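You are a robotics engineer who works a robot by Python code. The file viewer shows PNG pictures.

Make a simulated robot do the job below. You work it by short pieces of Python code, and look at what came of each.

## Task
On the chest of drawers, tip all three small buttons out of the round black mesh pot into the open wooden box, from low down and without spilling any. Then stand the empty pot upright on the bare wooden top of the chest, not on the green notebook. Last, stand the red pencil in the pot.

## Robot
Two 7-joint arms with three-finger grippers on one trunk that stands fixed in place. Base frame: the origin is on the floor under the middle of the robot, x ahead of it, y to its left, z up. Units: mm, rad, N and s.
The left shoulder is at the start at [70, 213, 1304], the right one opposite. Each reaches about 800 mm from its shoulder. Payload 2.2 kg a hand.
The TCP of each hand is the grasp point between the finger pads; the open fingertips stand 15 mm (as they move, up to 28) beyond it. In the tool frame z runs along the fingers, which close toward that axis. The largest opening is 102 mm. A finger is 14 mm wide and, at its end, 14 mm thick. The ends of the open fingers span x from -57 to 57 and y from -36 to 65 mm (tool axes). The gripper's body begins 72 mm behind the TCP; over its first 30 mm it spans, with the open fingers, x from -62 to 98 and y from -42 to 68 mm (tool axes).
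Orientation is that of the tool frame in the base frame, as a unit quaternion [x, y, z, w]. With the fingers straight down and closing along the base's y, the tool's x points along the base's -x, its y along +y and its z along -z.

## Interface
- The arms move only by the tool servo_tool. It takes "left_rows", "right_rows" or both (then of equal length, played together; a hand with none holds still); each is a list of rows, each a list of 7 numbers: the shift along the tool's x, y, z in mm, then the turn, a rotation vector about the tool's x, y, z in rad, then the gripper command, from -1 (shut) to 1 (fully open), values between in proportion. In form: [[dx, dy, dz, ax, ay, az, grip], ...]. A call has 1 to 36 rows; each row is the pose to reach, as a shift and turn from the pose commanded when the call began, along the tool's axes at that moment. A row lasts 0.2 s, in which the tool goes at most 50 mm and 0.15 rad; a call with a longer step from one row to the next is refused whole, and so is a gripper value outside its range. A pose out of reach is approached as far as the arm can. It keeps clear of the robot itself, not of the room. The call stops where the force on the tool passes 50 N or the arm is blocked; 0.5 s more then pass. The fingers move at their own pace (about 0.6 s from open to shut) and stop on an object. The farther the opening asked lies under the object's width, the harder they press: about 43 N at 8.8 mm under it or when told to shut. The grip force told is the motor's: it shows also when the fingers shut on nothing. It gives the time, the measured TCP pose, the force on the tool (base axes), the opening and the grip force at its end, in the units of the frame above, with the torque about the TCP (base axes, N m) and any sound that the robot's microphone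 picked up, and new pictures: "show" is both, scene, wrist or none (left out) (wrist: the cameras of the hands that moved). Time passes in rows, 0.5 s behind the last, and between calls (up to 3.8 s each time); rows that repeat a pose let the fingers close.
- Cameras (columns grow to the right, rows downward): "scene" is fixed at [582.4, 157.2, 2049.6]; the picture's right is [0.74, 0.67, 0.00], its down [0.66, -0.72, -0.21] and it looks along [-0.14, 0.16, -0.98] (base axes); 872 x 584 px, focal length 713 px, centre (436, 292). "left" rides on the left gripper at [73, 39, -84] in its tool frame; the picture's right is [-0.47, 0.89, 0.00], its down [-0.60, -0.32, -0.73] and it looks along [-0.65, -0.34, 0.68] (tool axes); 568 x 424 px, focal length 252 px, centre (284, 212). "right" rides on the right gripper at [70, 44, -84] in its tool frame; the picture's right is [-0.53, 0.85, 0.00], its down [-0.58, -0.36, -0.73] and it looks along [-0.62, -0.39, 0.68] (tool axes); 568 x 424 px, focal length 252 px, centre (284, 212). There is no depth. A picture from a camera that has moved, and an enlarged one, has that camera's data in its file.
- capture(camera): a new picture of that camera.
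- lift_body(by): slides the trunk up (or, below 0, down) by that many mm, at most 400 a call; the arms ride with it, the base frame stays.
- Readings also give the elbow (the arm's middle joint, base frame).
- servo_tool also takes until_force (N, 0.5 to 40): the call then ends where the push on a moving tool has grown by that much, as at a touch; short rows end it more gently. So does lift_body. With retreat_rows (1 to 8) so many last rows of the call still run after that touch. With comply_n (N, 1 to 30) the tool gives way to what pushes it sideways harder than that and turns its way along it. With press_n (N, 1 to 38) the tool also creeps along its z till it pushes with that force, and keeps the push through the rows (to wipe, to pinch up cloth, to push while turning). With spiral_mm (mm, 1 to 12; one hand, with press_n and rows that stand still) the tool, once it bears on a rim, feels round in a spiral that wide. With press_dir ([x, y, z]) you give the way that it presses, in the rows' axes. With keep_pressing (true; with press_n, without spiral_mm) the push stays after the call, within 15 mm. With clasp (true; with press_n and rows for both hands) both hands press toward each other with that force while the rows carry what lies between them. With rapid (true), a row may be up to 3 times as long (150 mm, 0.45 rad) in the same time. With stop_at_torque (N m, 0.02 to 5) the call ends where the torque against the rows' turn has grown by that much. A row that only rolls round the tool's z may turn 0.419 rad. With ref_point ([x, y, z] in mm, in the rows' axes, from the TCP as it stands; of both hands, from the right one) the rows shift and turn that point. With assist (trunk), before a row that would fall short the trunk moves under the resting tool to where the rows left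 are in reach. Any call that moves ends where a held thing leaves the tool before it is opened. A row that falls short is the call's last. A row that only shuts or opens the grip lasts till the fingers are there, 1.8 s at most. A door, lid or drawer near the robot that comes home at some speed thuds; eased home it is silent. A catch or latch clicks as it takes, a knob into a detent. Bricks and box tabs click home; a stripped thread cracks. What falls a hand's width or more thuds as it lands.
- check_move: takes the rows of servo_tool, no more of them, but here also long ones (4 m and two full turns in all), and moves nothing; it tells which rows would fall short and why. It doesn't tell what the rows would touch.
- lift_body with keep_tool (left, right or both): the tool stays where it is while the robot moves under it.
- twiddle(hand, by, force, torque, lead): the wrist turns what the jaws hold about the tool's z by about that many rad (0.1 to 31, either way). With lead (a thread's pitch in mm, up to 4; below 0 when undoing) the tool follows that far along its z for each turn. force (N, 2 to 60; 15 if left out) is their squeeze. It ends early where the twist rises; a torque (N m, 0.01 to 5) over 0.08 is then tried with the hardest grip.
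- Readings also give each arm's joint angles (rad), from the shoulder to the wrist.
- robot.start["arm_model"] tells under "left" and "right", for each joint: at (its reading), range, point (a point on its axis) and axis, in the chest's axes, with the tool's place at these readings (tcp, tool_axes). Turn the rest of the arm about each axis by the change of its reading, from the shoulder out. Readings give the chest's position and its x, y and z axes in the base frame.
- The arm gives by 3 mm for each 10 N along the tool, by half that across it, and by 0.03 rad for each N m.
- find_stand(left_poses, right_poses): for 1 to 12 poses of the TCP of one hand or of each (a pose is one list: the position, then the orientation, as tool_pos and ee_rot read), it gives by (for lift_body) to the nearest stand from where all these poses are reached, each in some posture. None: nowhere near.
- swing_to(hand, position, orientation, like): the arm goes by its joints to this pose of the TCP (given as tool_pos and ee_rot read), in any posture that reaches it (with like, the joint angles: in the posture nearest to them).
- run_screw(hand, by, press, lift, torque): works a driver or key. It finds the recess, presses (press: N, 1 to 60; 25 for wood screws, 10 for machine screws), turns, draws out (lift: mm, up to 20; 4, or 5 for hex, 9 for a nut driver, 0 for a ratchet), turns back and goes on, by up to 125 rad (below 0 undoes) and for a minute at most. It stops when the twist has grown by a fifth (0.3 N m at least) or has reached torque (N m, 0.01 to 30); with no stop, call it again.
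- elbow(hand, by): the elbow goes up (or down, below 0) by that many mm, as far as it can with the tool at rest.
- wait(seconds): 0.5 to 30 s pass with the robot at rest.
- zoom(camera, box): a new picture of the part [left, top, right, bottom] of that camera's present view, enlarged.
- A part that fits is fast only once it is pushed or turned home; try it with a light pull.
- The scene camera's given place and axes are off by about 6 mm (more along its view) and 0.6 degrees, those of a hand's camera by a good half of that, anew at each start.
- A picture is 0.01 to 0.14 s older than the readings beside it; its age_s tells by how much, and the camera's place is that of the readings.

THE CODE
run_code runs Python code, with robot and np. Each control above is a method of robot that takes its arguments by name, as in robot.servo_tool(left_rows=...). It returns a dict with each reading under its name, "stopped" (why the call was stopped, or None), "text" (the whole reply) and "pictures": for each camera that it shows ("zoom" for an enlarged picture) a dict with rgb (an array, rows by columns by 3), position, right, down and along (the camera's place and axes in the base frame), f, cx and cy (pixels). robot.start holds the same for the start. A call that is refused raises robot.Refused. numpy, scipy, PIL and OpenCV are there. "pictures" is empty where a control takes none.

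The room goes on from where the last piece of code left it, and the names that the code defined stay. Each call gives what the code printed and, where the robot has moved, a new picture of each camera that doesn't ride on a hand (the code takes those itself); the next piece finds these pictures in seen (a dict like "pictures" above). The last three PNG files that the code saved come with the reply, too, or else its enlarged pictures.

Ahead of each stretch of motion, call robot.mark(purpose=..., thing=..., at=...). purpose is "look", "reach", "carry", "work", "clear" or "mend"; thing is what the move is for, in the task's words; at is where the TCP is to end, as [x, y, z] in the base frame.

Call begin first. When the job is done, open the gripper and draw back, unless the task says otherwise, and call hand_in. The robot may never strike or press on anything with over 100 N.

Request:
begin()

```text
The code runs in /workdir/runs/start0.
clock: 0.0
left_tool_pos: [284.7, 299.7, 1307.8]
left_ee_rot: [0.0, 1.0, 0.0, 0.0]
left_wrist_force: [0.5, 0.5, 0.4]
left_ft_torque: [-0.03, 0.01, 0.02]
left_width: 99.8
left_grasp_force: 0.1
left_joint angles: [0.124, 2.046, 0.49, 2.192, -0.819, 1.735, -2.363]
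left_elbow: [76.3, 475.6, 1458.2]
right_tool_pos: [412.5, 22.5, 1252.1]
right_ee_rot: [0.001, 1.0, 0.001, -0.001]
right_wrist_force: [0.3, -0.6, 0.7]
right_ft_torque: [-0.01, 0.0, -0.01]
right_width: 99.8
right_grasp_force: 0.2
right_joint angles: [1.833, 0.188, -1.353, 1.6, -1.297, 1.82, -1.665]
right_elbow: [362.4, -241.5, 1388.9]
trunk travel left (down, up): [-841.0, 99.0]
chest position: [-0.8, 0.1, 1304.5]
chest axes: [[1.0, -0.0002, 0.0], [0.0002, 1.0, 0.0], [0.0, 0.0, 1.0]]
at 0 s; pictures: scene
```

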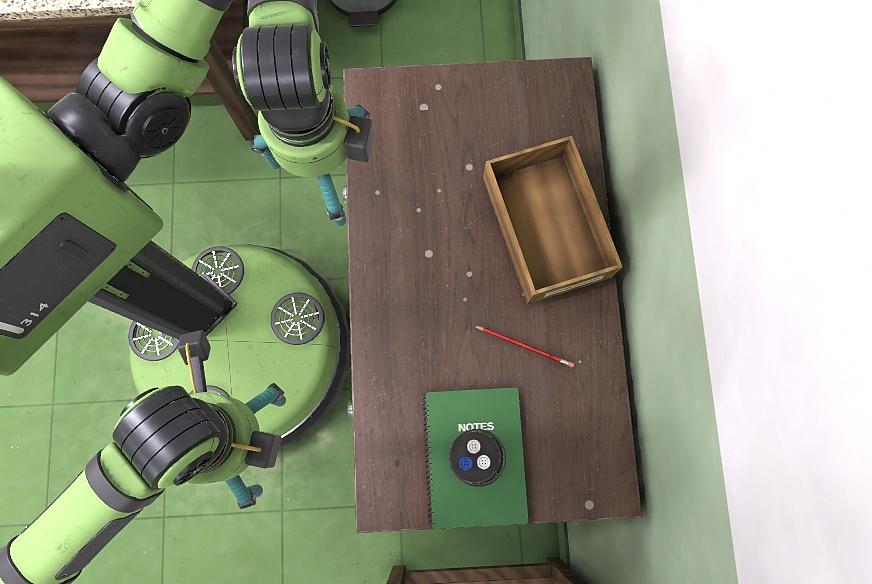

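```python
print(robot.start.keys())
print(robot.start['arm_model'])
from PIL import Image
S=robot.start['pictures']['scene']
print({k:v for k,v in S.items() if k!='rgb'})
def save(p,n):
    Image.fromarray(np.asarray(p['rgb']).astype(np.uint8)).save(n)
z=robot.zoom(camera='scene',box=[420,400,540,510]); Zp=z['pictures']['zoom']; save(Zp,'z1.png')
print({k:v for k,v in Zp.items() if k!='rgb'}, Zp['rgb'].shape)
L0=robot.capture(camera='left')['pictures']['left']; save(L0,'l.png')
R0=robot.capture(camera='right')['pictures']['right']; save(R0,'r.png')
for p in (L0,R0): print({k:v for k,v in p.items() if k!='rgb'})
```

```text
dict_keys(['stopped', 'text', 'clock', 'left_tool_pos', 'left_ee_rot', 'left_wrist_force', 'left_ft_torque', 'left_width', 'left_grasp_force', 'left_joint angles', 'left_elbow', 'right_tool_pos', 'right_ee_rot', 'right_wrist_force', 'right_ft_torque', 'right_width', 'right_grasp_force', 'right_joint angles', 'right_elbow', 'trunk travel left (down, up)', 'chest position', 'chest axes', 'pictures', 'arm_model'])
{'left': {'at': [0.12462, 2.04587, 0.48991, 2.19144, -0.81838, 1.73451, -2.36387], 'range': [[-1.15192, 2.96706], [-0.40143, 2.56563], [-2.56563, 2.56563], [0.03491, 2.51327], [-2.86234, 2.86234], [-2.00713, 2.00713], [-3.00197, 3.00197]], 'point': [[70.0, 146.2, 0.0], [70.0, 213.3, 0.0], [64.9, 293.7, 41.1], [76.5, 475.3, 152.0], [151.6, 430.8, 185.9], [284.7, 299.8, 216.7], [284.7, 299.8, 161.7]], 'axis': [[0.0, -1.0, 0.0], [0.9923, 0.0, 0.1242], [0.0568, -0.8893, -0.4538], [0.5644, 0.4036, -0.7201], [-0.703, 0.6922, -0.1631], [0.7016, 0.7126, 0.0001], [-0.0001, 0.0, 1.0]], 'slides': [False, False, False, False, False, False, False], 'tcp': [284.7, 299.8, 3.2], 'tool_axes': [[-1.0, 0.0, -0.0001], [0.0, 1.0, 0.0], [0.0001, 0.0, -1.0]]}, 'right':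 {'at': [1.8326, 0.18815, -1.35315, 1.60117, -1.2973, 1.81985, -1.66452], 'range': [[-1.15192, 2.96706], [-0.40143, 2.56563], [-2.56563, 2.56563], [0.03491, 2.51327], [-2.86234, 2.86234], [-2.00713, 2.00713], [-3.00197, 3.00197]], 'point': [[70.0, -146.2, 0.0], [70.0, -213.3, 0.0], [155.9, -230.2, 23.0], [359.7, -242.1, 84.0], [395.2, -160.7, 113.6], [412.5, 21.9, 160.6], [412.5, 21.9, 105.6]], 'axis': [[0.0, -1.0, 0.0], [0.2588, 0.0, -0.9659], [0.9489, -0.187, 0.2542], [-0.2917, -0.2122, 0.9327], [0.0915, 0.9644, 0.248], [-0.9955, 0.0945, -0.0003], [0.0005, 0.0015, -1.0]], 'slides': [False, False, False, False, False, False, False], 'tcp': [412.6, 22.2, -52.9], 'tool_axes': [[-1.0, 0.001, -0.0005], [0.001, 1.0, 0.0015], [0.0005, 0.0015, -1.0]]}}
{'position': array([ 582.4,  157.2, 2049.6]), 'right': array([0.7405, 0.6721, 0.    ]), 'down': array([ 0.6564, -0.7232, -0.2148]), 'along': array([-0.1443,  0.159 , -0.9767]), 'f': 712.8, 'cx': 436.0, 'cy': 292.0, 'age_s': 0.022}
{'position': array([ 582.4,  157.2, 2049.6]), 'right': array([0.7405, 0.6721, 0.    ]), 'down': array([ 0.6564, -0.7232, -0.2148]), 'along': array([-0.1443,  0.159 , -0.9767]), 'f': 3784.4, 'cx': 202.4, 'cy': -573.4, 'age_s': 0.022} (584, 872, 3)
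{'position': array([ 212.5,  339.5, 1390.6]), 'right': array([4.643e-01, 8.857e-01, 2.000e-04]), 'down': array([ 0.6029, -0.3163,  0.7324]), 'along': array([ 0.6488, -0.3399, -0.6808]), 'f': 252.4, 'cx': 284.0, 'cy': 212.0, 'age_s': 0.026}
{'position': array([ 342.5,   67.9, 1334.5]), 'right': array([0.5349, 0.845 , 0.0009]), 'down': array([ 0.5764, -0.3657,  0.7308]), 'along': array([ 0.6178, -0.3903, -0.6826]), 'f': 252.4, 'cx': 284.0, 'cy': 212.0, 'age_s': 0.046}
at 0 s; pictures: z1.png, l.png, r.png
```

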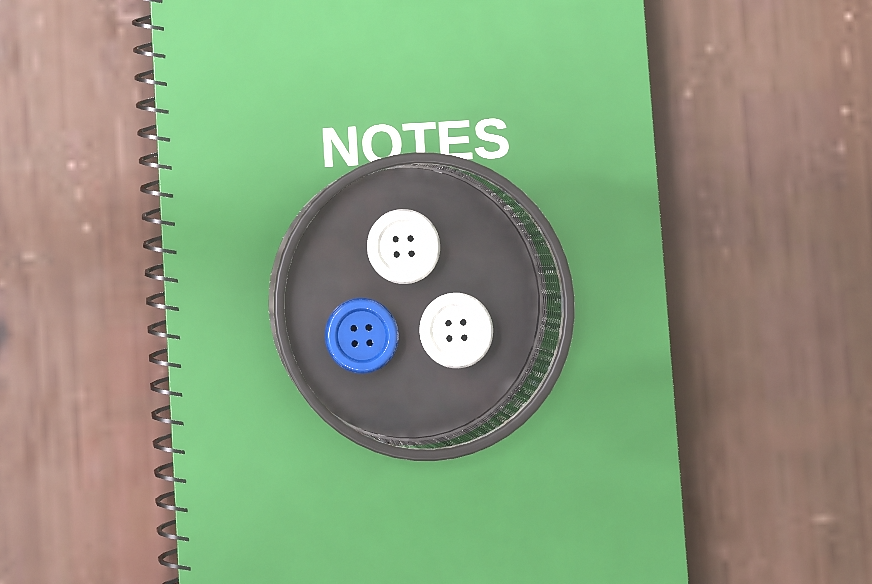

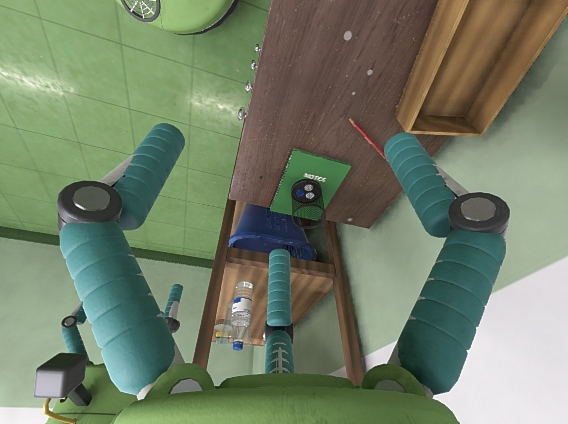

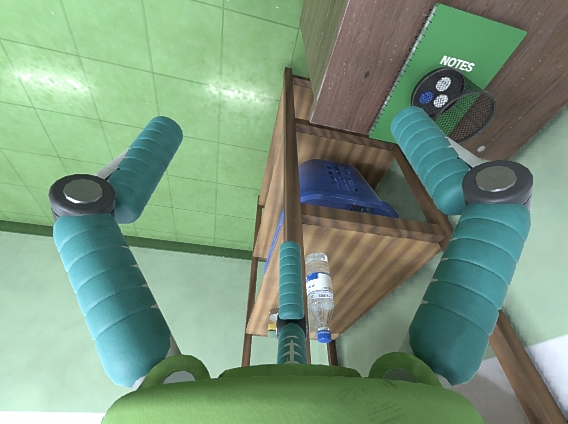

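```python
def Z(cam,box,n):
    p=robot.zoom(camera=cam,box=box)['pictures']['zoom']; save(p,n); print(n,p['rgb'].shape,p['f'],p['cx'],p['cy']); return p
ZR1=Z('right',[360,0,560,150],'zr1.png')
ZL1=Z('left',[250,130,390,235],'zl1.png')
ZL2=Z('left',[330,0,568,178],'zl2.png')
```

```text
zr1.png (424, 568, 3) 713.5 -213.5 599.3
zl1.png (424, 568, 3) 1019.4 138.6 331.1
zl2.png (424, 568, 3) 601.3 -108.5 505.0
at 0 s; pictures: zr1.png, zl1.png, zl2.png
```

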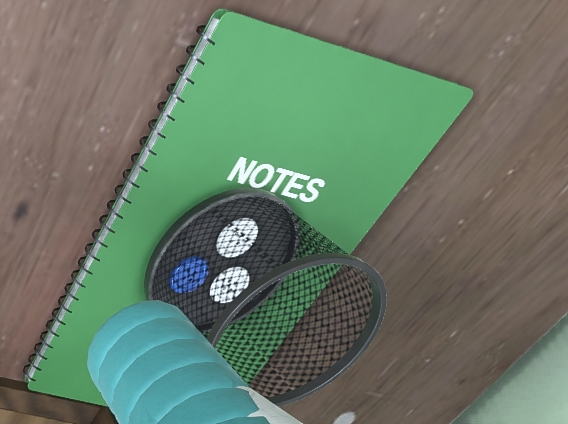

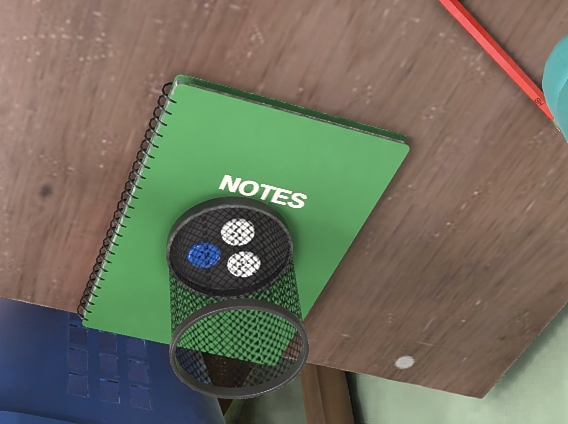

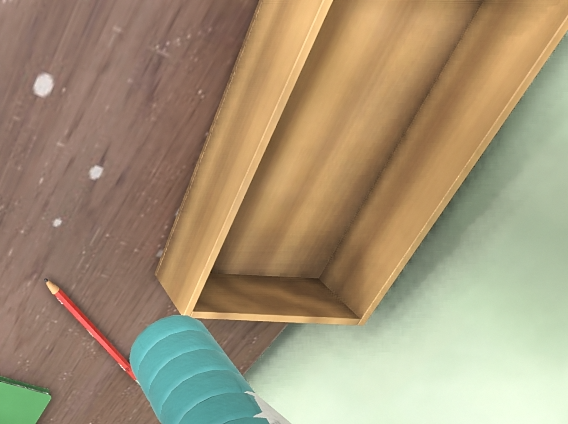

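```python
ZS1=Z('scene',[430,120,700,320],'zs1.png')
ZS2=Z('scene',[450,290,610,400],'zs2.png')
ZS3=Z('scene',[400,370,660,545],'zs3.png')
```

```text
zs1.png (584, 872, 3) 2081.4 59.3 502.2
zs2.png (584, 872, 3) 3784.4 -63.1 10.6
zs3.png (584, 872, 3) 2378.7 122.3 -260.3
at 0 s; pictures: zs1.png, zs2.png, zs3.png
```

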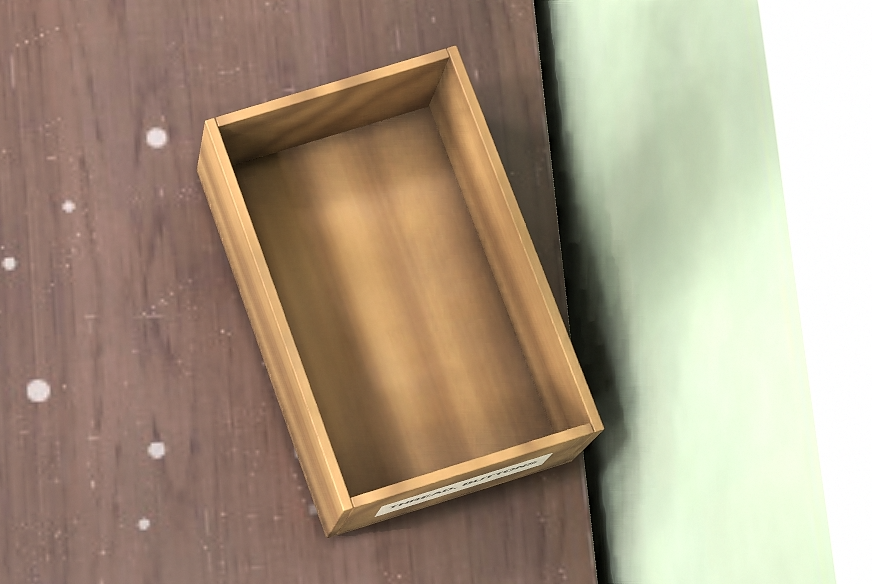

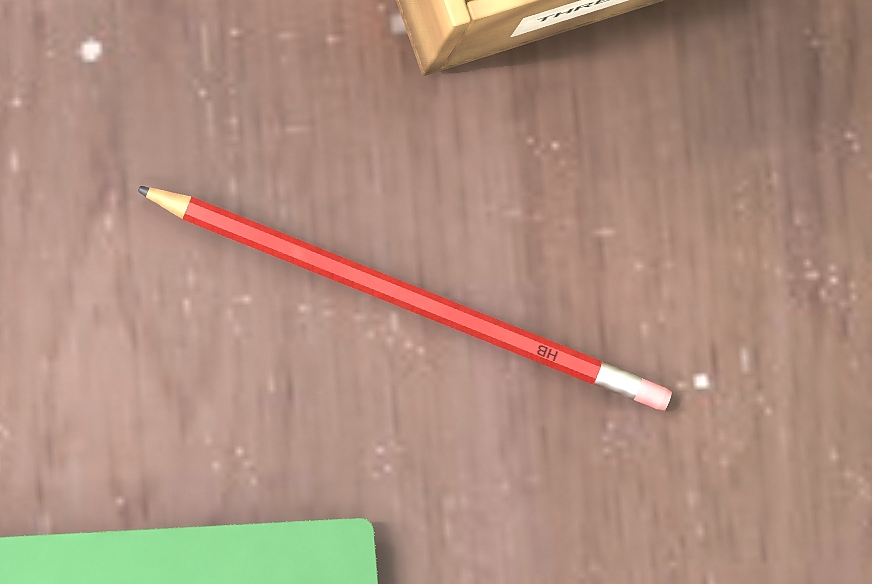

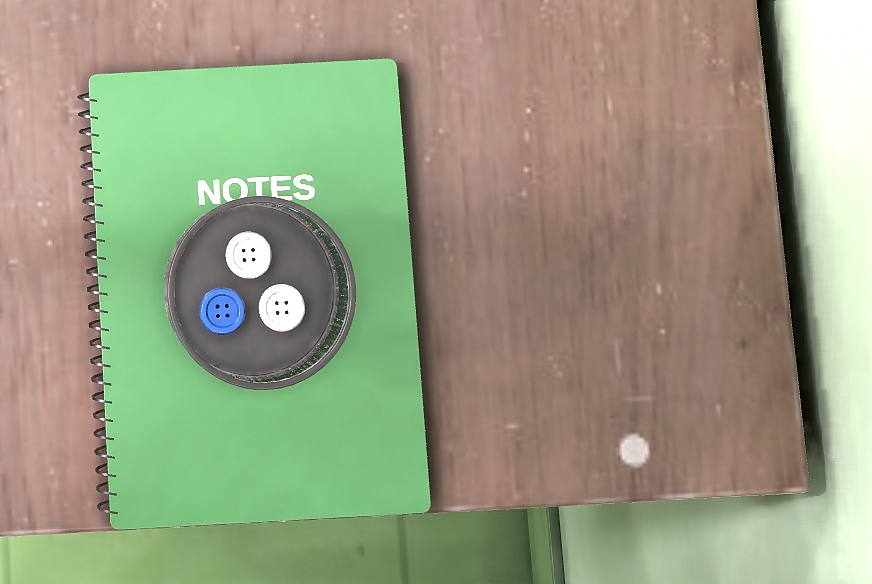

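```python
np.set_printoptions(precision=1,suppress=True,linewidth=160)
def ray(p,uv):
    d=np.array(p['along'])+np.array(p['right'])*(uv[0]-p['cx'])/p['f']+np.array(p['down'])*(uv[1]-p['cy'])/p['f']
    return np.array(p['position'],float),d/np.linalg.norm(d)
def tri(*obs):
    A=np.zeros((3,3));b=np.zeros(3);rs=[]
    for p,uv in obs:
        o,d=ray(p,uv);M=np.eye(3)-np.outer(d,d);A+=M;b+=M@o;rs.append((o,M))
    X=np.linalg.solve(A,b)
    return X,[round(float(np.linalg.norm(M@(X-o))),1) for o,M in rs]
def onz(p,uv,z):
    o,d=ray(p,uv);return o+d*(z-o[2])/d[2]
def proj(p,X):
    v=np.asarray(X,float)-np.array(p['position']);z=v@np.array(p['along'])
    return np.stack([p['cx']+p['f']*(v@np.array(p['right']))/z,p['cy']+p['f']*(v@np.array(p['down']))/z],-1)
print('white1',tri((Zp,(403,246)),(ZR1,(237,237)),(ZL1,(237.5,232))))
print('white2',tri((Zp,(456,330)),(ZR1,(229,285)),(ZL1,(243.5,264))))
print('blue',tri((Zp,(362,335)),(ZR1,(188.5,274)),(ZL1,(204,254))))
print('nb TR',tri((ZS3,(397,58)),(ZR1,(475,90)),(ZL1,(411,146))))
print('nb TL',tri((ZS3,(89,74)),(ZR1,(222,11)),(ZL1,(178,80))))
print('nb BL',tri((ZS3,(111,529)),(ZR1,(29,396)),(ZL1,(84,326))))
print('spot',tri((ZS3,(634,450)),(ZR1,(344,419)),(ZL1,(404.5,362))))
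print('corner',tri((ZS3,(808,492)),(ZL1,(483,398))))
print('spotA',tri((ZS1,(38,391)),(ZL2,(43,85))))
print('spotB',tri((ZS1,(156,450)),(ZL2,(96,173))))
print('spotC',tri((ZS1,(144,524)),(ZL2,(57,222))))
print('tip',tri((ZS2,(139,189)),(ZL2,(46,280))))
print('box near-left top',tri((ZS1,(343,510)),(ZL2,(186,318))))
print('box near-right top',tri((ZS1,(603,430)),(ZL2,(363,324))))
print('box near-left bottom',tri((ZS1,(327,537)),(ZL2,(155,274))))
```

```text
white1 (array([619.8, 199.5, 904.7]), [4.1, 6.7, 4.4])
white2 (array([647.7, 191.8, 903.9]), [3.8, 6.6, 4.6])
blue (array([628.1, 172.4, 903.4]), [3.9, 6.7, 4.4])
nb TR (array([611.8, 315.9, 897.2]), [4.2, 6.4, 4.7])
nb TL (array([507.3, 211.7, 897.3]), [3.6, 5.3, 2.9])
nb BL (array([657.1,  65.5, 898.7]), [2.3, 4.2, 2.8])
spot (array([815. , 254.1, 883.2]), [4.0, 7.5, 6.2])
corner (array([890.6, 292.9, 883.9]), [2.7, 2.7])
spotA (array([357.6, 384.8, 890.2]), [1.6, 1.6])
spotB (array([431.4, 404. , 890.4]), [1.8, 1.8])
spotC (array([454.7, 367.3, 887.9]), [2.0, 2.0])
tip (array([495.6, 344.1, 893.2]), [1.5, 1.5])
box near-left top (array([536.9, 431.3, 963.1]), [1.3, 1.3])
box near-right top (array([612.5, 559.1, 957.7]), [3.1, 3.1])
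box near-left bottom (array([537.1, 430.8, 888.5]), [2.7, 2.7])
at 0 s; pictures: none, as the robot has not moved
```

```python
ZG1=Z('scene',[210,20,410,240],'zg1.png')
ZG2=Z('scene',[100,370,310,520],'zg2.png')
im=Image.fromarray(L0['rgb'].astype(np.uint8)).resize((1136,848),Image.LANCZOS); im.save('lbig.png')
```

```text
zg1.png (584, 872, 3) 1892.2 770.5 722.0
zg2.png (584, 872, 3) 2775.2 1335.4 -303.7
at 0 s; pictures: zg1.png, zg2.png, lbig.png
```

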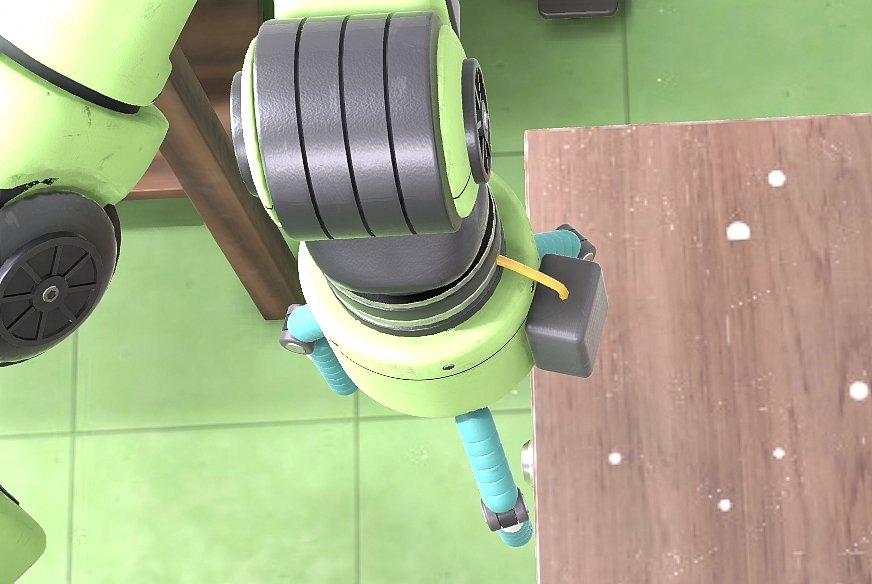

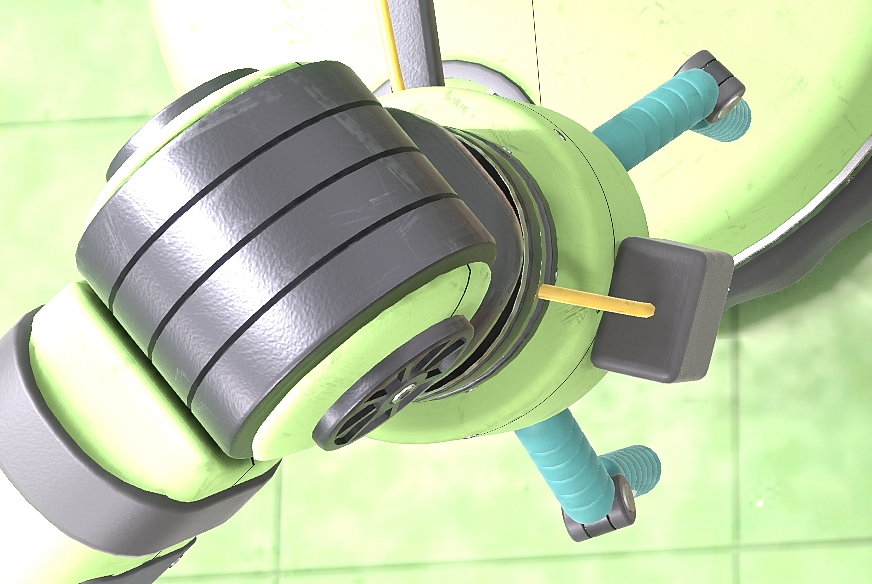

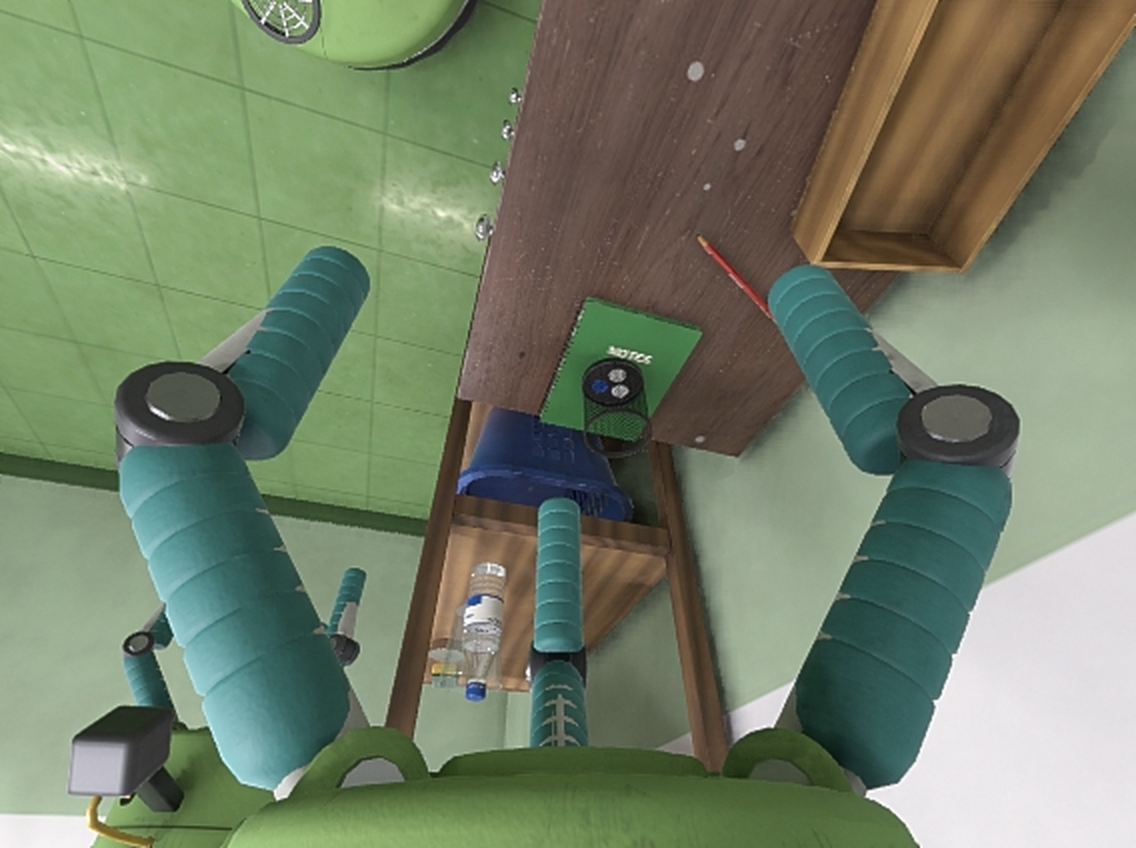

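```python
from scipy.spatial.transform import Rotation as Rot
from scipy.optimize import least_squares
st=robot.start
def pose(r,h='left'): return np.array(r[h+'_tool_pos'],float),Rot.from_quat(r[h+'_ee_rot']).as_matrix()
PL,RL=pose(st);PR,RR=pose(st,'right')
def onfinger(p,uv,ang,P,R,off=0):
    o,d=ray(p,uv);o=R.T@(o-P);d=R.T@d
    a=np.radians(ang);er=np.array([np.cos(a),np.sin(a),0]);n=np.array([-np.sin(a),np.cos(a),0])
    X=o+d*(off-o@n)/(d@n);return np.array([X@er,X[2]])
for n,uv,off in [('tip',(335,270),0),('distal base',(255,430),0),('knuckle',(183,397),9),('root',(372,780),9),('inner edge',(345,345),0),('outer edge',(270,305),0)]:
    print(n,onfinger(L0,np.array(uv)/2,-30,PL,RL,off))
for n,uv,off in [('tip',(802,288),0),('distal base',(880,445),0),('knuckle',(956,418),-9),('root',(780,780),-9),('inner edge',(795,365),0),('outer edge',(865,320),0)]:
    print(n,onfinger(L0,np.array(uv)/2,90,PL,RL,off))
X,e=tri((ZG2,(662,310)),(L0,(60,375)));print('housing R',RR.T@(X-PR),e)
for z in (-80,-100,-120):
    print(z,'housing L',RL.T@(onz(ZG1,(567,315),PL[2]-z)-PL),'body',RL.T@(onz(ZG1,(299,262),PL[2]-z)-PL),RL.T@(onz(ZG1,(450,417),PL[2]-z)-PL))
print('wrist',[RL.T@(onz(ZG1,uv,PL[2]+213)-PL) for uv in [(232,120),(490,120),(370,12),(370,240)]])
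# predicted finger tips in scene
for P,R,p in ((PL,RL,ZG1),(PR,RR,ZG2)):
    for a in (90,210,-30):
        a=np.radians(a);print(proj(p,P+R@np.array([57*np.cos(a),57*np.sin(a),11])))
```

```text
tip [53.8  9.7]
distal base [ 52.  -33.2]
knuckle [ 59.4 -38.3]
root [ 26.6 -74.6]
inner edge [46.2 -9.4]
outer edge [59.6 -7.4]
tip [55.8  7.6]
distal base [ 54.4 -33.9]
knuckle [ 61.6 -39.2]
root [ 30.3 -74.6]
inner edge [ 48.5 -12.5]
outer edge [62.1 -7.5]
housing R [ -1.1  -3.3 -74.7] [46.8, 46.8]
-80 housing L [-38.   29.8 -80. ] body [ 51.9 -22.7 -80. ] [-33.9 -28.9 -80. ]
-100 housing L [ -45.9   24.6 -100. ] body [  41.4  -26.3 -100. ] [ -41.9  -32.3 -100. ]
-120 housing L [ -53.7   19.4 -120. ] body [  30.8  -29.9 -120. ] [ -49.8  -35.8 -120. ]
wrist [array([  30.6,  -27.3, -213. ]), array([ -28.2,   26. , -213. ]), array([  25.3,   27.5, -213. ]), array([ -29.1,  -27.2, -213. ])]
[568.7 306.2]
[513.3 521.2]
[345.7 372.1]
[719.4 106. ]
[628.3 451.5]
[386.2 211.4]
at 0 s; pictures: none, as the robot has not moved
```

```python
ZR2=Z('right',[400,55,510,145],'zr2.png')
ZL3=Z('left',[272,172,346,232],'zl3.png')
ZL4=Z('left',[220,0,420,150],'zl4.png')
```

```text
zr2.png (424, 568, 3) 1189.2 -521.6 739.6
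zl3.png (424, 568, 3) 1783.9 107.3 282.7
zl4.png (424, 568, 3) 713.5 182.2 599.3
at 0 s; pictures: zr2.png, zl3.png, zl4.png
```

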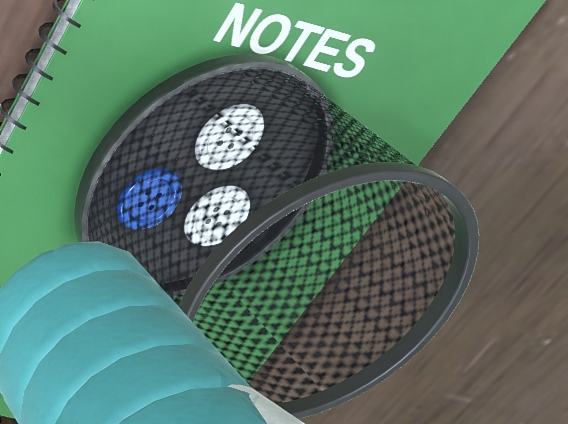

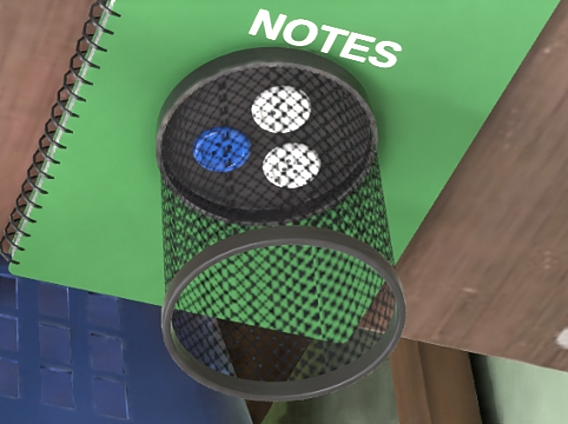

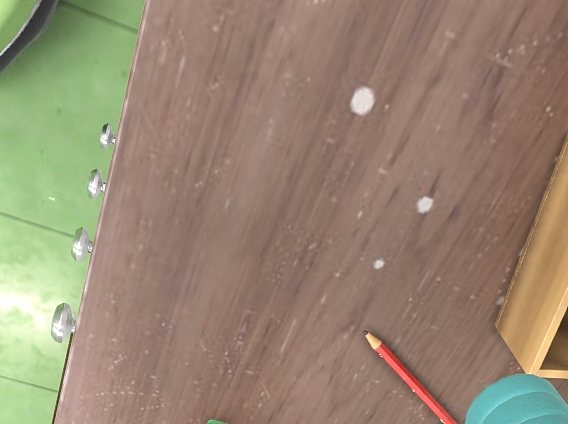

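```python
ZF1=Z('left',[50,115,200,240],'zf1.png')
ZF2=Z('left',[370,122,520,247],'zf2.png')
ZF3=Z('left',[210,240,350,350],'zf3.png')
```

```text
zf1.png (424, 568, 3) 856.3 823.3 329.0
zf2.png (424, 568, 3) 856.3 -262.1 305.3
zf3.png (424, 568, 3) 973.0 299.4 -107.9
at 0 s; pictures: zf1.png, zf2.png, zf3.png
```

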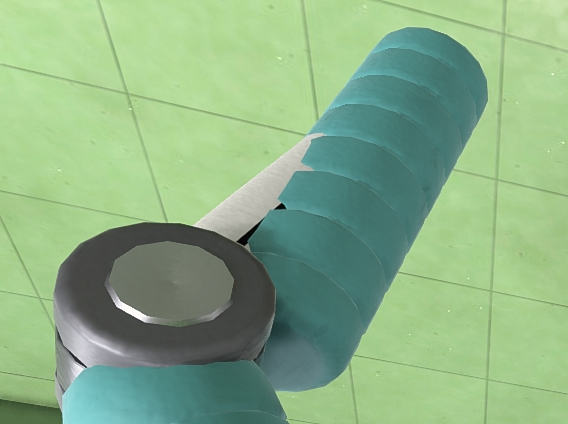

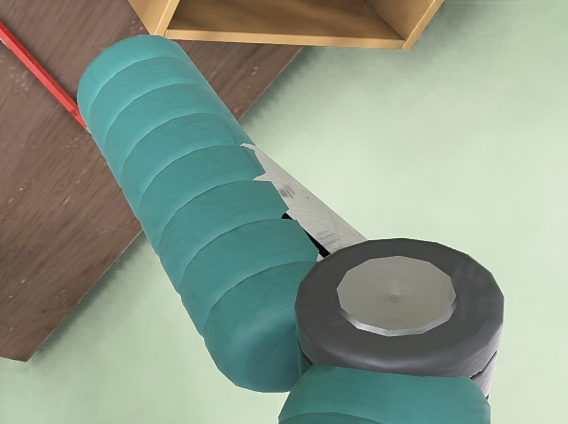

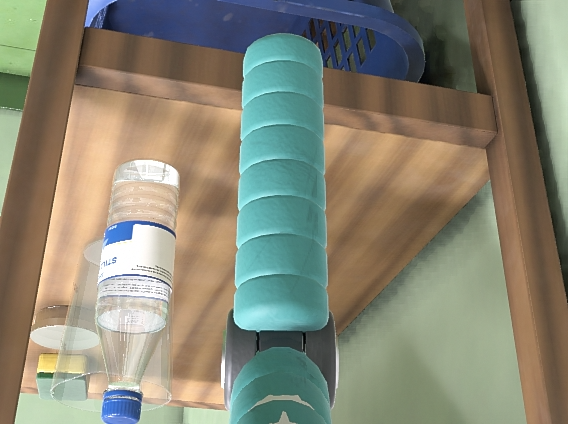

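```python
def corr(p,c):
    A=np.stack([p['right'],p['down'],p['along']],1); U,_,Vt=np.linalg.svd(A);A=U@Vt
    A2=A@Rot.from_rotvec(c[3:6]).as_matrix()
    q=dict(p);q['position']=np.array(p['position'])+A@c[:3];q['right'],q['down'],q['along']=A2.T;return q
for p in (S,Zp,ZS1,ZS2,ZS3,ZG1,ZG2): p['cam']=0
for p in (L0,ZL1,ZL2,ZL3,ZL4,ZF1,ZF2,ZF3): p['cam']=1
for p in (R0,ZR1,ZR2): p['cam']=2
PTS={ # name: (plane, obs)
'w1':('btn',[(Zp,(403.3,246.3)),(ZR2,(229.5,136.5)),(ZL3,(281,109))]),
'w2':('btn',[(Zp,(456,330)),(ZR2,(217,215.5)),(ZL3,(291.5,165))]),
'bl':('btn',[(Zp,(362,335.3)),(ZR2,(149.5,198.5)),(ZL3,(222.5,149))]),
'nbTR':('nb',[(ZS3,(397,58)),(ZR1,(475,90)),(ZL1,(411,146))]),
'spot':('top',[(ZS3,(634,450)),(ZL1,(404.5,362))]),
'corner':('top',[(ZS3,(808,492)),(ZL1,(483,398))]),
'A':('top',[(ZS1,(38,391)),(ZL4,(362.5,100.5))]),
'B':('top',[(ZS1,(156,450)),(ZL4,(425,204.5))]),
'C':('top',[(ZS2,(91,50)),(ZL4,(378.5,264))]),
'tip':(None,[(ZS2,(140,189.5)),(ZL4,(365,332))]),
'bx1':('box',[(ZS1,(343,510)),(ZL2,(186,318))]),
'bx2':('box',[(ZS1,(603,430)),(ZF2,(411,50))]),
}
def fpt(P,R,a,r,z,off=0):
    a=np.radians(a);return P+R@np.array([r*np.cos(a)-off*np.sin(a),r*np.sin(a)+off*np.cos(a),z])
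FING=[(ZF1,(440,80),PL,RL,-30,0.4),(ZF2,(131,88),PL,RL,90,0.4),(ZF3,(283,68),PL,RL,210,0.4),
      (ZG1,(516,531),PL,RL,210,1),(ZG1,(347,380),PL,RL,-30,1),(ZG2,(728,119),PR,RR,90,1),(ZG2,(637,469),PR,RR,210,1),
      (R0,(163,135),PR,RR,-30,0.6),(R0,(411,127),PR,RR,90,0.6),(R0,(290.5,251),PR,RR,210,0.6),(L0,(176.5,290),PR,RR,210,1.5)]
planes=['btn','nb','top','box']
def BA(PTS):
    names=list(PTS)
    x0=np.concatenate([np.zeros(18),[904,898,890,960],[56,9,60,-39,9]]+[tri(*PTS[n][1])[0] for n in names])
    def res(x):
        C=x[:18].reshape(3,6);r=[]
        r+=list(C[0]/np.array([4,4,8,.007,.007,.007]))
        for k in (1,2): r+=list(C[k]/np.array([2,2,3,.004,.004,.004]))
        cache={}
        def cp(p):
            if id(p) not in cache: cache[id(p)]=corr(p,C[p['cam']])
            return cache[id(p)]
        for i,n in enumerate(names):
            X=x[27+3*i:30+3*i];pl,obs=PTS[n]
            if pl: r.append((X[2]-x[18+planes.index(pl)])/0.2)
            for p,uv in obs: r+=list((proj(cp(p),X)-uv)/np.hypot(0.8,p['f']*0.0006))
        for p,uv,P,R,a,s in FING:
            X=fpt(P,R,a,x[22],x[23]);q=cp(p);d=(X-q['position'])@q['along']
            r+=list((proj(q,X)-uv)*d/p['f']/s)
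        for p,uv,a,sg in [(ZF1,(172,279),-30,1),(ZF2,(396,293),90,-1)]:
            X=fpt(PL,RL,a,x[24],x[25],sg*x[26]);q=cp(p);d=(X-q['position'])@q['along']
            r+=list((proj(q,X)-uv)*d/p['f']/0.3)
        r+=[(x[22]-56.5)/1,(x[23]-8.5)/1.5,(x[26]-9)/2]
        return np.array(r)
    s=least_squares(res,x0,x_scale='jac');x=s.x
    cov=np.linalg.inv(s.jac.T@s.jac);sd=np.sqrt(np.diag(cov))
    print('rms',np.sqrt(np.mean(s.fun**2)),'max',np.abs(s.fun).max(),np.argmax(np.abs(s.fun)))
    C=x[:18].reshape(3,6)
    for c in C: print(c[:3],np.round(np.degrees(c[3:]),2).tolist())
    print('planes',x[18:22],sd[18:22],'fing',x[22:27])
    out={n:x[27+3*i:30+3*i] for i,n in enumerate(names)}
    for i,n in enumerate(names): print(n,out[n],sd[27+3*i:30+3*i])
    return C,out,dict(zip(planes,x[18:22]))
CAL,XP,ZZ=BA(PTS)
cc=lambda p:corr(p,CAL[p['cam']])
```

```text
rms 2.394267823468811 max 16.916274808201546 106
[16.6  1.3  9.5] [0.23, -1.5, 0.66]
[  0.   -3.6 -10.3] [-0.96, -0.75, -0.39]
[-2.9  1.8 -1.5] [-0.8, 0.05, 0.33]
planes [926.7 915.1 908.  973.2] [2.5 2.7 2.9 2.4] fing [ 58.7   9.4  67.5 -38.4   9.5]
w1 [608.1 192.2 926.7] [1.4 1.  2.5]
w2 [634.6 184.8 926.7] [1.5 1.  2.5]
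bl [615.7 166.  926.7] [1.4 0.9 2.5]
nbTR [602.4 305.3 915.1] [1.5 1.1 2.7]
spot [796.8 243.6 908.1] [2.3 1.3 2.9]
corner [866.3 283.  908.1] [2.6 1.4 2.9]
A [348.9 376.5 908. ] [1.  1.1 2.9]
B [420.9 394.7 908. ] [1.1 1.2 2.9]
C [443.7 358.4 908. ] [1.1 1.1 2.9]
tip [484.5 335.8 909.6] [1.3 1.1 3. ]
bx1 [527.  422.9 973.2] [1.3 1.2 2.4]
bx2 [599.5 545.1 973.1] [1.6 1.7 2.4]
at 0 s; pictures: none, as the robot has not moved
```

```python
FING[-1]=(L0,(176.5,290),PR,RR,90,1.5)
CAL,XP,ZZ=BA(PTS)
def circ_res(p,uvs,c,z,r):
    t=np.linspace(0,2*np.pi,720);P=np.stack([c[0]+r*np.cos(t),c[1]+r*np.sin(t),0*t+z],1)
    return [np.hypot(*(onz(cc(p),uv,z)[:2]-c))-r for uv in uvs]
rim=[(Zp,[(269,305),(575,307),(421,152),(423,461),(313,199),(530,198),(531,416),(314,415)]),
     (ZL3,[(162,325),(406,303),(283,401),(200,378),(370,371)]),
     (ZR2,[(479,238),(461,300),(400,367),(330,406),(462,192)])]
s=least_squares(lambda x:np.concatenate([circ_res(p,u,x[:2],x[2],x[3]) for p,u in rim]),[630,188,1000,41]);print('rim',s.x,s.fun)
base=[(ZL3,[(268,46),(200,64),(340,67)]),(ZR2,[(240,55),(160,82),(100,148),(290,64)])]
s2=least_squares(lambda x:np.concatenate([circ_res(p,u,s.x[:2],ZZ['nb'],x[0]) for p,u in base]),[41]);print('base',s2.x,s2.fun)
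print('rim inner',circ_res(Zp,[(562,307),(421,165),(423,449)],s.x[:2],s.x[2],0))
# wall silhouettes
def linedist(p,uv,c):
    o,d=ray(cc(p),uv);n=np.cross(d,[0,0,1]);n/=np.linalg.norm(n);return (o[:2]-c)@n[:2]
print([linedist(ZL3,uv,s.x[:2]) for uv in [(161,200),(164,280),(384,190),(397,265)]],linedist(ZR2,(370,125),s.x[:2]))
POT=s.x.copy()
BOX=np.array([onz(cc(ZS1),uv,ZZ['box']) for uv in [(343,510),(603,430),(456,46),(205,121)]]);print(BOX,[np.linalg.norm(BOX[i]-BOX[i-1]) for i in range(4)],BOX.mean(0))
BOXI=np.array([onz(cc(ZS1),uv,ZZ['box']) for uv in [(351,498),(590,424),(449,57),(218,126)]]);print(BOXI,[np.linalg.norm(BOXI[i]-BOXI[i-1]) for i in range(4)])
print('box floor',tri((cc(ZS1),(556,432)),(cc(ZL2),(322,278))))
CH=np.array([onz(cc(S),uv,ZZ['top']) for uv in [(357,532),(641,517),(592,57),(344,69)]]);print(CH)
NB=np.array([onz(cc(ZS3),uv,ZZ['nb']) for uv in [(89,74),(397,58),(430,512),(111,529)]]);print(NB,[np.linalg.norm(NB[i]-NB[i-1]) for i in range(4)])
PEN=np.array([onz(cc(ZS2),uv,ZZ['top']+3.7) for uv in [(139,189),(670,400)]]);print(PEN,np.linalg.norm(PEN[1]-PEN[0]))
```

```text
rms 0.6438683432813924 max 2.1757944392405517 85
[-0.3 -4.3  2.2] [-0.08, -0.13, 0.29]
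[-2.1 -1.4 -5. ] [0.38, 0.25, 0.01]
[-2.7  2.5  1.8] [-0.16, -0.01, 0.09]
planes [901.1 892.6 881.3 958. ] [2.8 2.9 3.3 2.6] fing [ 57.    9.5  64.6 -37.2   8.5]
w1 [619.  199.1 901.1] [1.5 1.  2.8]
w2 [646.5 191.4 901.1] [1.6 1.1 2.8]
bl [626.8 171.8 901.1] [1.6 1.  2.8]
nbTR [611.4 316.2 892.6] [1.6 1.3 2.9]
spot [814.  253.4 881.3] [2.5 1.4 3.3]
corner [886.3 294.5 881.2] [2.8 1.6 3.3]
A [352.6 388.2 881.3] [1.  1.3 3.3]
B [427.3 407.6 881.3] [1.2 1.4 3.3]
C [450.6 369.9 881.3] [1.2 1.3 3.3]
tip [491.6 346.4 886.9] [1.4 1.2 3.3]
bx1 [533.5 434.5 958. ] [1.4 1.4 2.6]
bx2 [608.3 561.3 957.9] [1.7 1.9 2.6]
rim [630.3 187.9 991.5  41.1] [ 0.8  0.3 -0.  -0.2  0.1  0.2 -0.1  0.4 -0.3  0.1  1.1 -1.2  0.  -0.4  0.3  0.1 -0.6 -0.6]
base [38.3] [-0.6  0.4 -0.5  0.3 -0.  -1.5  1.9]
rim inner [np.float64(37.799831427540354), np.float64(37.5227036760404), np.float64(37.72583592435522)]
[np.float64(39.65184386386474), np.float64(39.56891426349007), np.float64(-39.81404155269373), np.float64(-40.18226597710554)] -39.94501379183637
[[533.  433.5 958. ]
 [608.8 560.9 958. ]
 [407.4 679.7 958. ]
 [331.9 551.5 958. ]] [np.float64(233.1694732542177), np.float64(148.28414492017464), np.float64(233.77675935872747), np.float64(148.81536930438654)] [470.2 556.4 958. ]
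[[531.9 441.4 958. ]
 [601.4 558.8 958. ]
 [408.7 672.  958. ]
 [339.2 554.1 958. ]] [np.float64(223.22821579663156), np.float64(136.5261666784727), np.float64(223.45919499760151), np.float64(136.83196779994466)]
box floor (array([591.5, 559.4, 901.6]), [3.3, 3.3])
[[570.4 -20.3 881.3]
 [885.8 293.8 881.3]
 [324.8 858.3 881.3]
 [  7.7 542.2 881.3]]
[[505.8 212.1 892.6]
 [611.3 317.2 892.6]
 [759.  168.2 892.6]
 [654.   63.5 892.6]] [np.float64(209.83159158608112), np.float64(148.9586550697983), np.float64(209.85066983960968), np.float64(148.27837879163815)]
[[491.1 346.6 885. ]
 [655.9 406.3 885. ]] 175.3674010242271
at 0 s; pictures: none, as the robot has not moved
```

```python
AM=st['arm_model']['left']
Q0=np.array(AM['at']);QR=np.array(AM['range']);JP=np.array(AM['point']);JA=np.array(AM['axis']);JA/=np.linalg.norm(JA,axis=1)[:,None]
def fk(q,cz=1304.5):
    R=np.eye(3);t=np.zeros(3);pts=[]
    for i in range(7):
        pts.append(R@JP[i]+t)
        Ri=Rot.from_rotvec(JA[i]*(q[i]-Q0[i])).as_matrix()
        t=R@(JP[i]-Ri@JP[i])+t;R=R@Ri
    o=np.array([0,0,cz])
    return R@np.array(AM['tcp'])+t+o,R@np.array(AM['tool_axes']).T,np.array(pts)+o
def ori(head,pitch,roll):
    h,b=np.radians([head,pitch])
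    z=np.array([np.cos(h)*np.cos(b),np.sin(h)*np.cos(b),-np.sin(b)]);x=np.array([-np.sin(h),np.cos(h),0]);y=np.cross(z,x)
    return np.stack([x,y,z],1)@Rot.from_rotvec([0,0,np.radians(roll)]).as_matrix()
def ik(P,R,q0,cz=1304.5,w=0.5):
    def f(q):
        p,r,_=fk(q,cz);return np.concatenate([p-P,300*Rot.from_matrix(r@R.T).as_rotvec(),w*(q-q0)])
    s=least_squares(f,np.clip(q0,QR[:,0]+.03,QR[:,1]-.03),bounds=(QR[:,0]+.02,QR[:,1]-.02),max_nfev=60)
    return s.x,np.linalg.norm(s.fun[:6])
rng=np.random.default_rng(0)
def sols(P,R,cz,n=14):
    out=[]
    for k in range(n):
        q0=np.array([0.6,0.7,0.0,1.5,0,0,0])+rng.uniform(-1,1,7)*np.array([.8,.8,1,.5,2.8,1.5,3])
        q,e=ik(P,R,q0,cz)
        if e<1: out.append(q)
    for q in sorted(out,key=lambda q:q[4]): print('  ',np.round(q,2).tolist(),fk(q,cz)[2][3])
for cz in (1304,):
    print('grasp',cz);sols(np.array([635,186,962.]),ori(-10,18,0),cz)
    print('pour',cz);sols(np.array([470,556,985.]),ori(55,25,145),cz)
```

```text
grasp 1304
   [0.2, 0.11, -0.1, 1.53, -2.84, 0.47, 1.39] [ 156.3  243.6 1015.2]
   [0.2, 0.11, -0.1, 1.53, -2.84, 0.47, 1.39] [ 156.3  243.6 1015.2]
   [0.23, -0.24, 0.3, 1.53, -2.63, 0.62, 0.72] [ 164.1  151.1 1022.8]
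   [0.8, 0.74, -1.38, 1.53, -0.51, -0.63, 0.17] [ 246.7  395.9 1139.1]
   [0.59, 0.68, -1.06, 1.53, -0.45, -0.55, -0.11] [ 221.1  384.5 1104.8]
   [0.26, 0.36, -0.4, 1.53, -0.01, -0.43, -1.12] [ 169.   308.  1033.8]
   [0.21, 0.19, -0.19, 1.53, 0.21, -0.45, -1.56] [ 158.8  265.2 1019. ]
   [0.23, -0.22, 0.28, 1.53, 0.51, -0.62, -2.4] [ 163.2  154.9 1021.7]
   [0.23, -0.23, 0.29, 1.53, 0.51, -0.62, -2.41] [ 163.6  153.2 1022.2]
   [0.4, 0.56, -0.73, 1.53, 2.84, 0.47, 2.63] [ 193.8  357.4 1068. ]
pour 1304
   [0.07, 0.15, 0.49, 1.77, -0.47, -0.91, 2.78] [ 117.4  271.9 1010.6]
   [0.25, -0.09, 0.75, 1.77, -0.45, -0.76, 2.4] [ 164.4  205.2 1016.2]
   [0.33, -0.17, 0.86, 1.77, -0.42, -0.71, 2.23] [ 185.1  184.  1025.3]
   [-0.07, 0.58, 0.13, 1.77, -0.38, -1.11, -2.98] [  80.5  381.3 1052.1]
   [-0.07, 0.58, 0.13, 1.77, -0.38, -1.11, -2.98] [  80.5  381.3 1052.1]
   [0.51, -0.29, 1.09, 1.77, -0.33, -0.63, 1.9] [ 225.2  152.9 1050.9]
   [0.03, 1.08, -0.41, 1.77, -0.18, -1.27, -2.42] [ 100.8  473.5 1151.9]
   [0.13, 0.05, 0.59, 1.77, 2.67, 0.85, -0.5] [ 133.9  244.7 1009.5]
   [0.07, 0.16, 0.48, 1.77, 2.67, 0.91, -0.35] [ 116.2  274.1 1010.8]
   [0.16, 0.02, 0.62, 1.77, 2.67, 0.83, -0.56] [ 140.6  235.  1010.2]
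   [0.37, -0.2, 0.92, 1.77, 2.74, 0.69, -0.99] [ 195.2  175.  1030.8]
at 0 s; pictures: none, as the robot has not moved
```

```python
ZT=882.;ZN=892.6
def grasp_pose(c,zb,head,pitch=15,hc=42,zc=-4):
    R=ori(head,pitch,0);return np.array([c[0],c[1],zb+hc])-R@np.array([0,-27.5,zc]),R
PG,RG=grasp_pose(POT[:2],ZN,8)
PPRE=PG-RG[:,2]*95+np.array([0,0,12])
def down(head_up,A): return ori(head_up,90,90-A)
print(down(200,-60)@np.array([np.cos(np.radians(-60)),np.sin(np.radians(-60)),0]))
q=np.array([0.3,0.9,-0.9,1.9,-0.1,-0.9,-0.1])
chain=[('pre',PPRE,RG),('grasp',PG,RG),('lift',PG+[-20,30,100],RG),('over',np.array([480,520,1050.]),ori(48,20,35)),('p90',np.array([465,555,1010.]),ori(55,25,90)),('pour',np.array([460,560,985.]),ori(55,25,145)),('pour+',np.array([460,560,985.]),ori(55,20,165)),
 ('back',np.array([450,480,1050.]),ori(35,18,20)),('set',)+grasp_pose((415,295),ZT,0),('out',np.array([365,295,985.]),ori(0,15,0)),('mid',np.array([430,320,1070.]),ori(10,55,0)),('pen',np.array([530,361,908.]),down(200,-60)),('penup',np.array([520,350,1050.]),down(220,-60)),('ins0',np.array([415,300,1140.]),ori(-70,20,150)),('ins',np.array([415,300,1020.]),ori(-70,20,150))]
QC={}
for n,P,R in chain:
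    q,e=ik(P,R,q);QC[n]=q;print(n,P,np.round(q,2).tolist(),round(e,1),fk(q)[2][3])
for t in np.linspace(0,1,11):
    p,r,pts=fk(Q0+t*(QC['pre']-Q0));print(round(t,1),p,np.round(r[:,2],2).tolist(),'elbow',pts[3],'wrist',pts[5])
def rows_for(P0,R0,poses,grips):
    if np.isscalar(grips): grips=[grips]*len(poses)
    return [[float(v) for v in np.concatenate([R0.T@(P-P0),Rot.from_matrix(R0.T@R).as_rotvec(),[g]])] for (P,R),g in zip(poses,grips)]
print(robot.check_move(left_rows=rows_for(PL,RL,[(P,R) for n,P,R in chain[:9]],1))['text'])
```

```text
[-0.9 -0.3  0. ]
pre [550.3 176.7 996.7] [0.37, 0.63, -0.98, 1.92, -0.63, -1.15, -0.14] 0.0 [ 178.   371.  1069.4]
grasp [641.2 189.4 960.1] [0.53, 0.49, -0.97, 1.46, -0.63, -0.88, -0.05] 0.0 [ 224.6  333.6 1073.4]
lift [ 621.2  219.4 1060.1] [0.59, 0.7, -0.93, 1.85, -0.34, -1.06, -0.25] 0.0 [ 221.1  390.6 1110.8]
over [ 480.  520. 1050.] [0.31, 1.32, -0.79, 1.98, -0.12, -1.36, -0.35] 0.0 [ 117.7  500.5 1220.7]
p90 [ 465.  555. 1010.] [0.41, 1.32, -0.94, 1.85, -0.02, -1.33, -1.22] 0.0 [ 124.1  499.7 1221.9]
pour [460. 560. 985.] [0.49, 1.31, -1.1, 1.79, -0.05, -1.29, -2.09] 0.0 [ 129.8  498.  1220. ]
pour+ [460. 560. 985.] [0.51, 1.28, -1.18, 1.77, -0.16, -1.34, -2.37] 0.0 [ 134.2  495.  1213.2]
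back [ 450.  480. 1050.] [0.38, 1.5, -1.09, 2.17, -0.31, -1.27, 0.11] 0.0 [ 100.   512.3 1265.9]
set [426.  295.  949.5] [0.22, 1.21, -1.28, 2.07, -1.0, -1.04, 0.52] 0.0 [ 106.8  485.3 1176.2]
out [365. 295. 985.] [0.12, 1.36, -1.34, 2.3, -1.09, -1.2, 0.53] 0.0 [  87.   502.  1214.4]
mid [ 430.  320. 1070.] [0.69, 1.43, -0.9, 2.41, 0.77, -1.28, -0.34] 0.0 [ 125.4  508.6 1265.7]
pen [530. 361. 908.] [0.85, 0.76, -0.91, 1.16, 1.07, -1.47, -0.45] 0.0 [ 256.8  405.4 1163.2]
penup [ 520.  350. 1050.] [1.0, 0.87, -0.8, 1.45, 1.16, -1.82, 0.04] 0.0 [ 257.9  430.  1206.8]
ins0 [ 415.  300. 1140.] [0.1, 0.64, 0.51, 1.83, 1.85, -1.71, 1.11] 0.0 [ 117.3  405.7 1075.3]
ins [ 415.  300. 1020.] [-0.01, 0.53, 0.44, 1.61, 1.73, -1.67, 0.75] 0.0 [  93.3  376.9 1050.6]
0.0 [ 284.7  299.8 1307.7] [0.0, 0.0, -1.0] elbow [  76.5  475.3 1456.5] wrist [ 284.7  299.8 1521.2]
0.1 [ 329.   267.  1286.4] [0.11, -0.36, -0.93] elbow [  80.7  495.1 1415.1] wrist [ 305.5  343.4 1484.4]
0.2 [ 376.9  241.6 1279.9] [0.24, -0.63, -0.74] elbow [  86.9  508.3 1371.3] wrist [ 324.7  376.2 1437.2]
0.3 [ 426.8  229.1 1278.8] [0.4, -0.78, -0.48] elbow [  94.9  514.5 1326.2] wrist [ 342.   395.6 1382.1]
0.4 [ 475.6  229.5 1273. ] [0.56, -0.8, -0.23] elbow [ 104.6  513.4 1281. ] wrist [ 357.1  400.  1322.6]
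0.5 [ 520.   237.9 1254.2] [0.71, -0.71, -0.04] elbow [ 115.8  505.1 1236.9] wrist [ 369.   388.7 1262.1]
0.6 [ 555.7  246.5 1218.9] [0.84, -0.54, 0.07] elbow [ 128.   489.8 1195.1] wrist [ 376.9  362.2 1204.2]
0.7 [ 578.9  247.7 1168.7] [0.93, -0.35, 0.08] elbow [ 140.8  468.1 1156.6] wrist [ 379.5  322.  1152.1]
0.8 [ 586.5  236.5 1109.5] [0.99, -0.16, 0.01] elbow [ 153.7  440.5 1122.4] wrist [ 375.8  270.7 1108.4]
0.9 [ 576.9  211.8 1049.4] [0.99, 0.0, -0.12] elbow [ 166.3  407.8 1093.1] wrist [ 364.9  211.4 1074.7]
1.0 [550.3 176.7 996.7] [0.96, 0.13, -0.26] elbow [ 178.   371.  1069.4] wrist [ 346.1  147.9 1052. ]
left hand would fall short: row 1, 2, 3, 4, 5, 6, 7, 8, 9 (row 1: joint 1, 2 at its end (1 is at the shoulder); short by 126.0 mm and 0.559 rad; another posture of the arm reaches the last pose; with assist the robot looks for a place from which the rows are in reach)
at 0 s; pictures: scene
```

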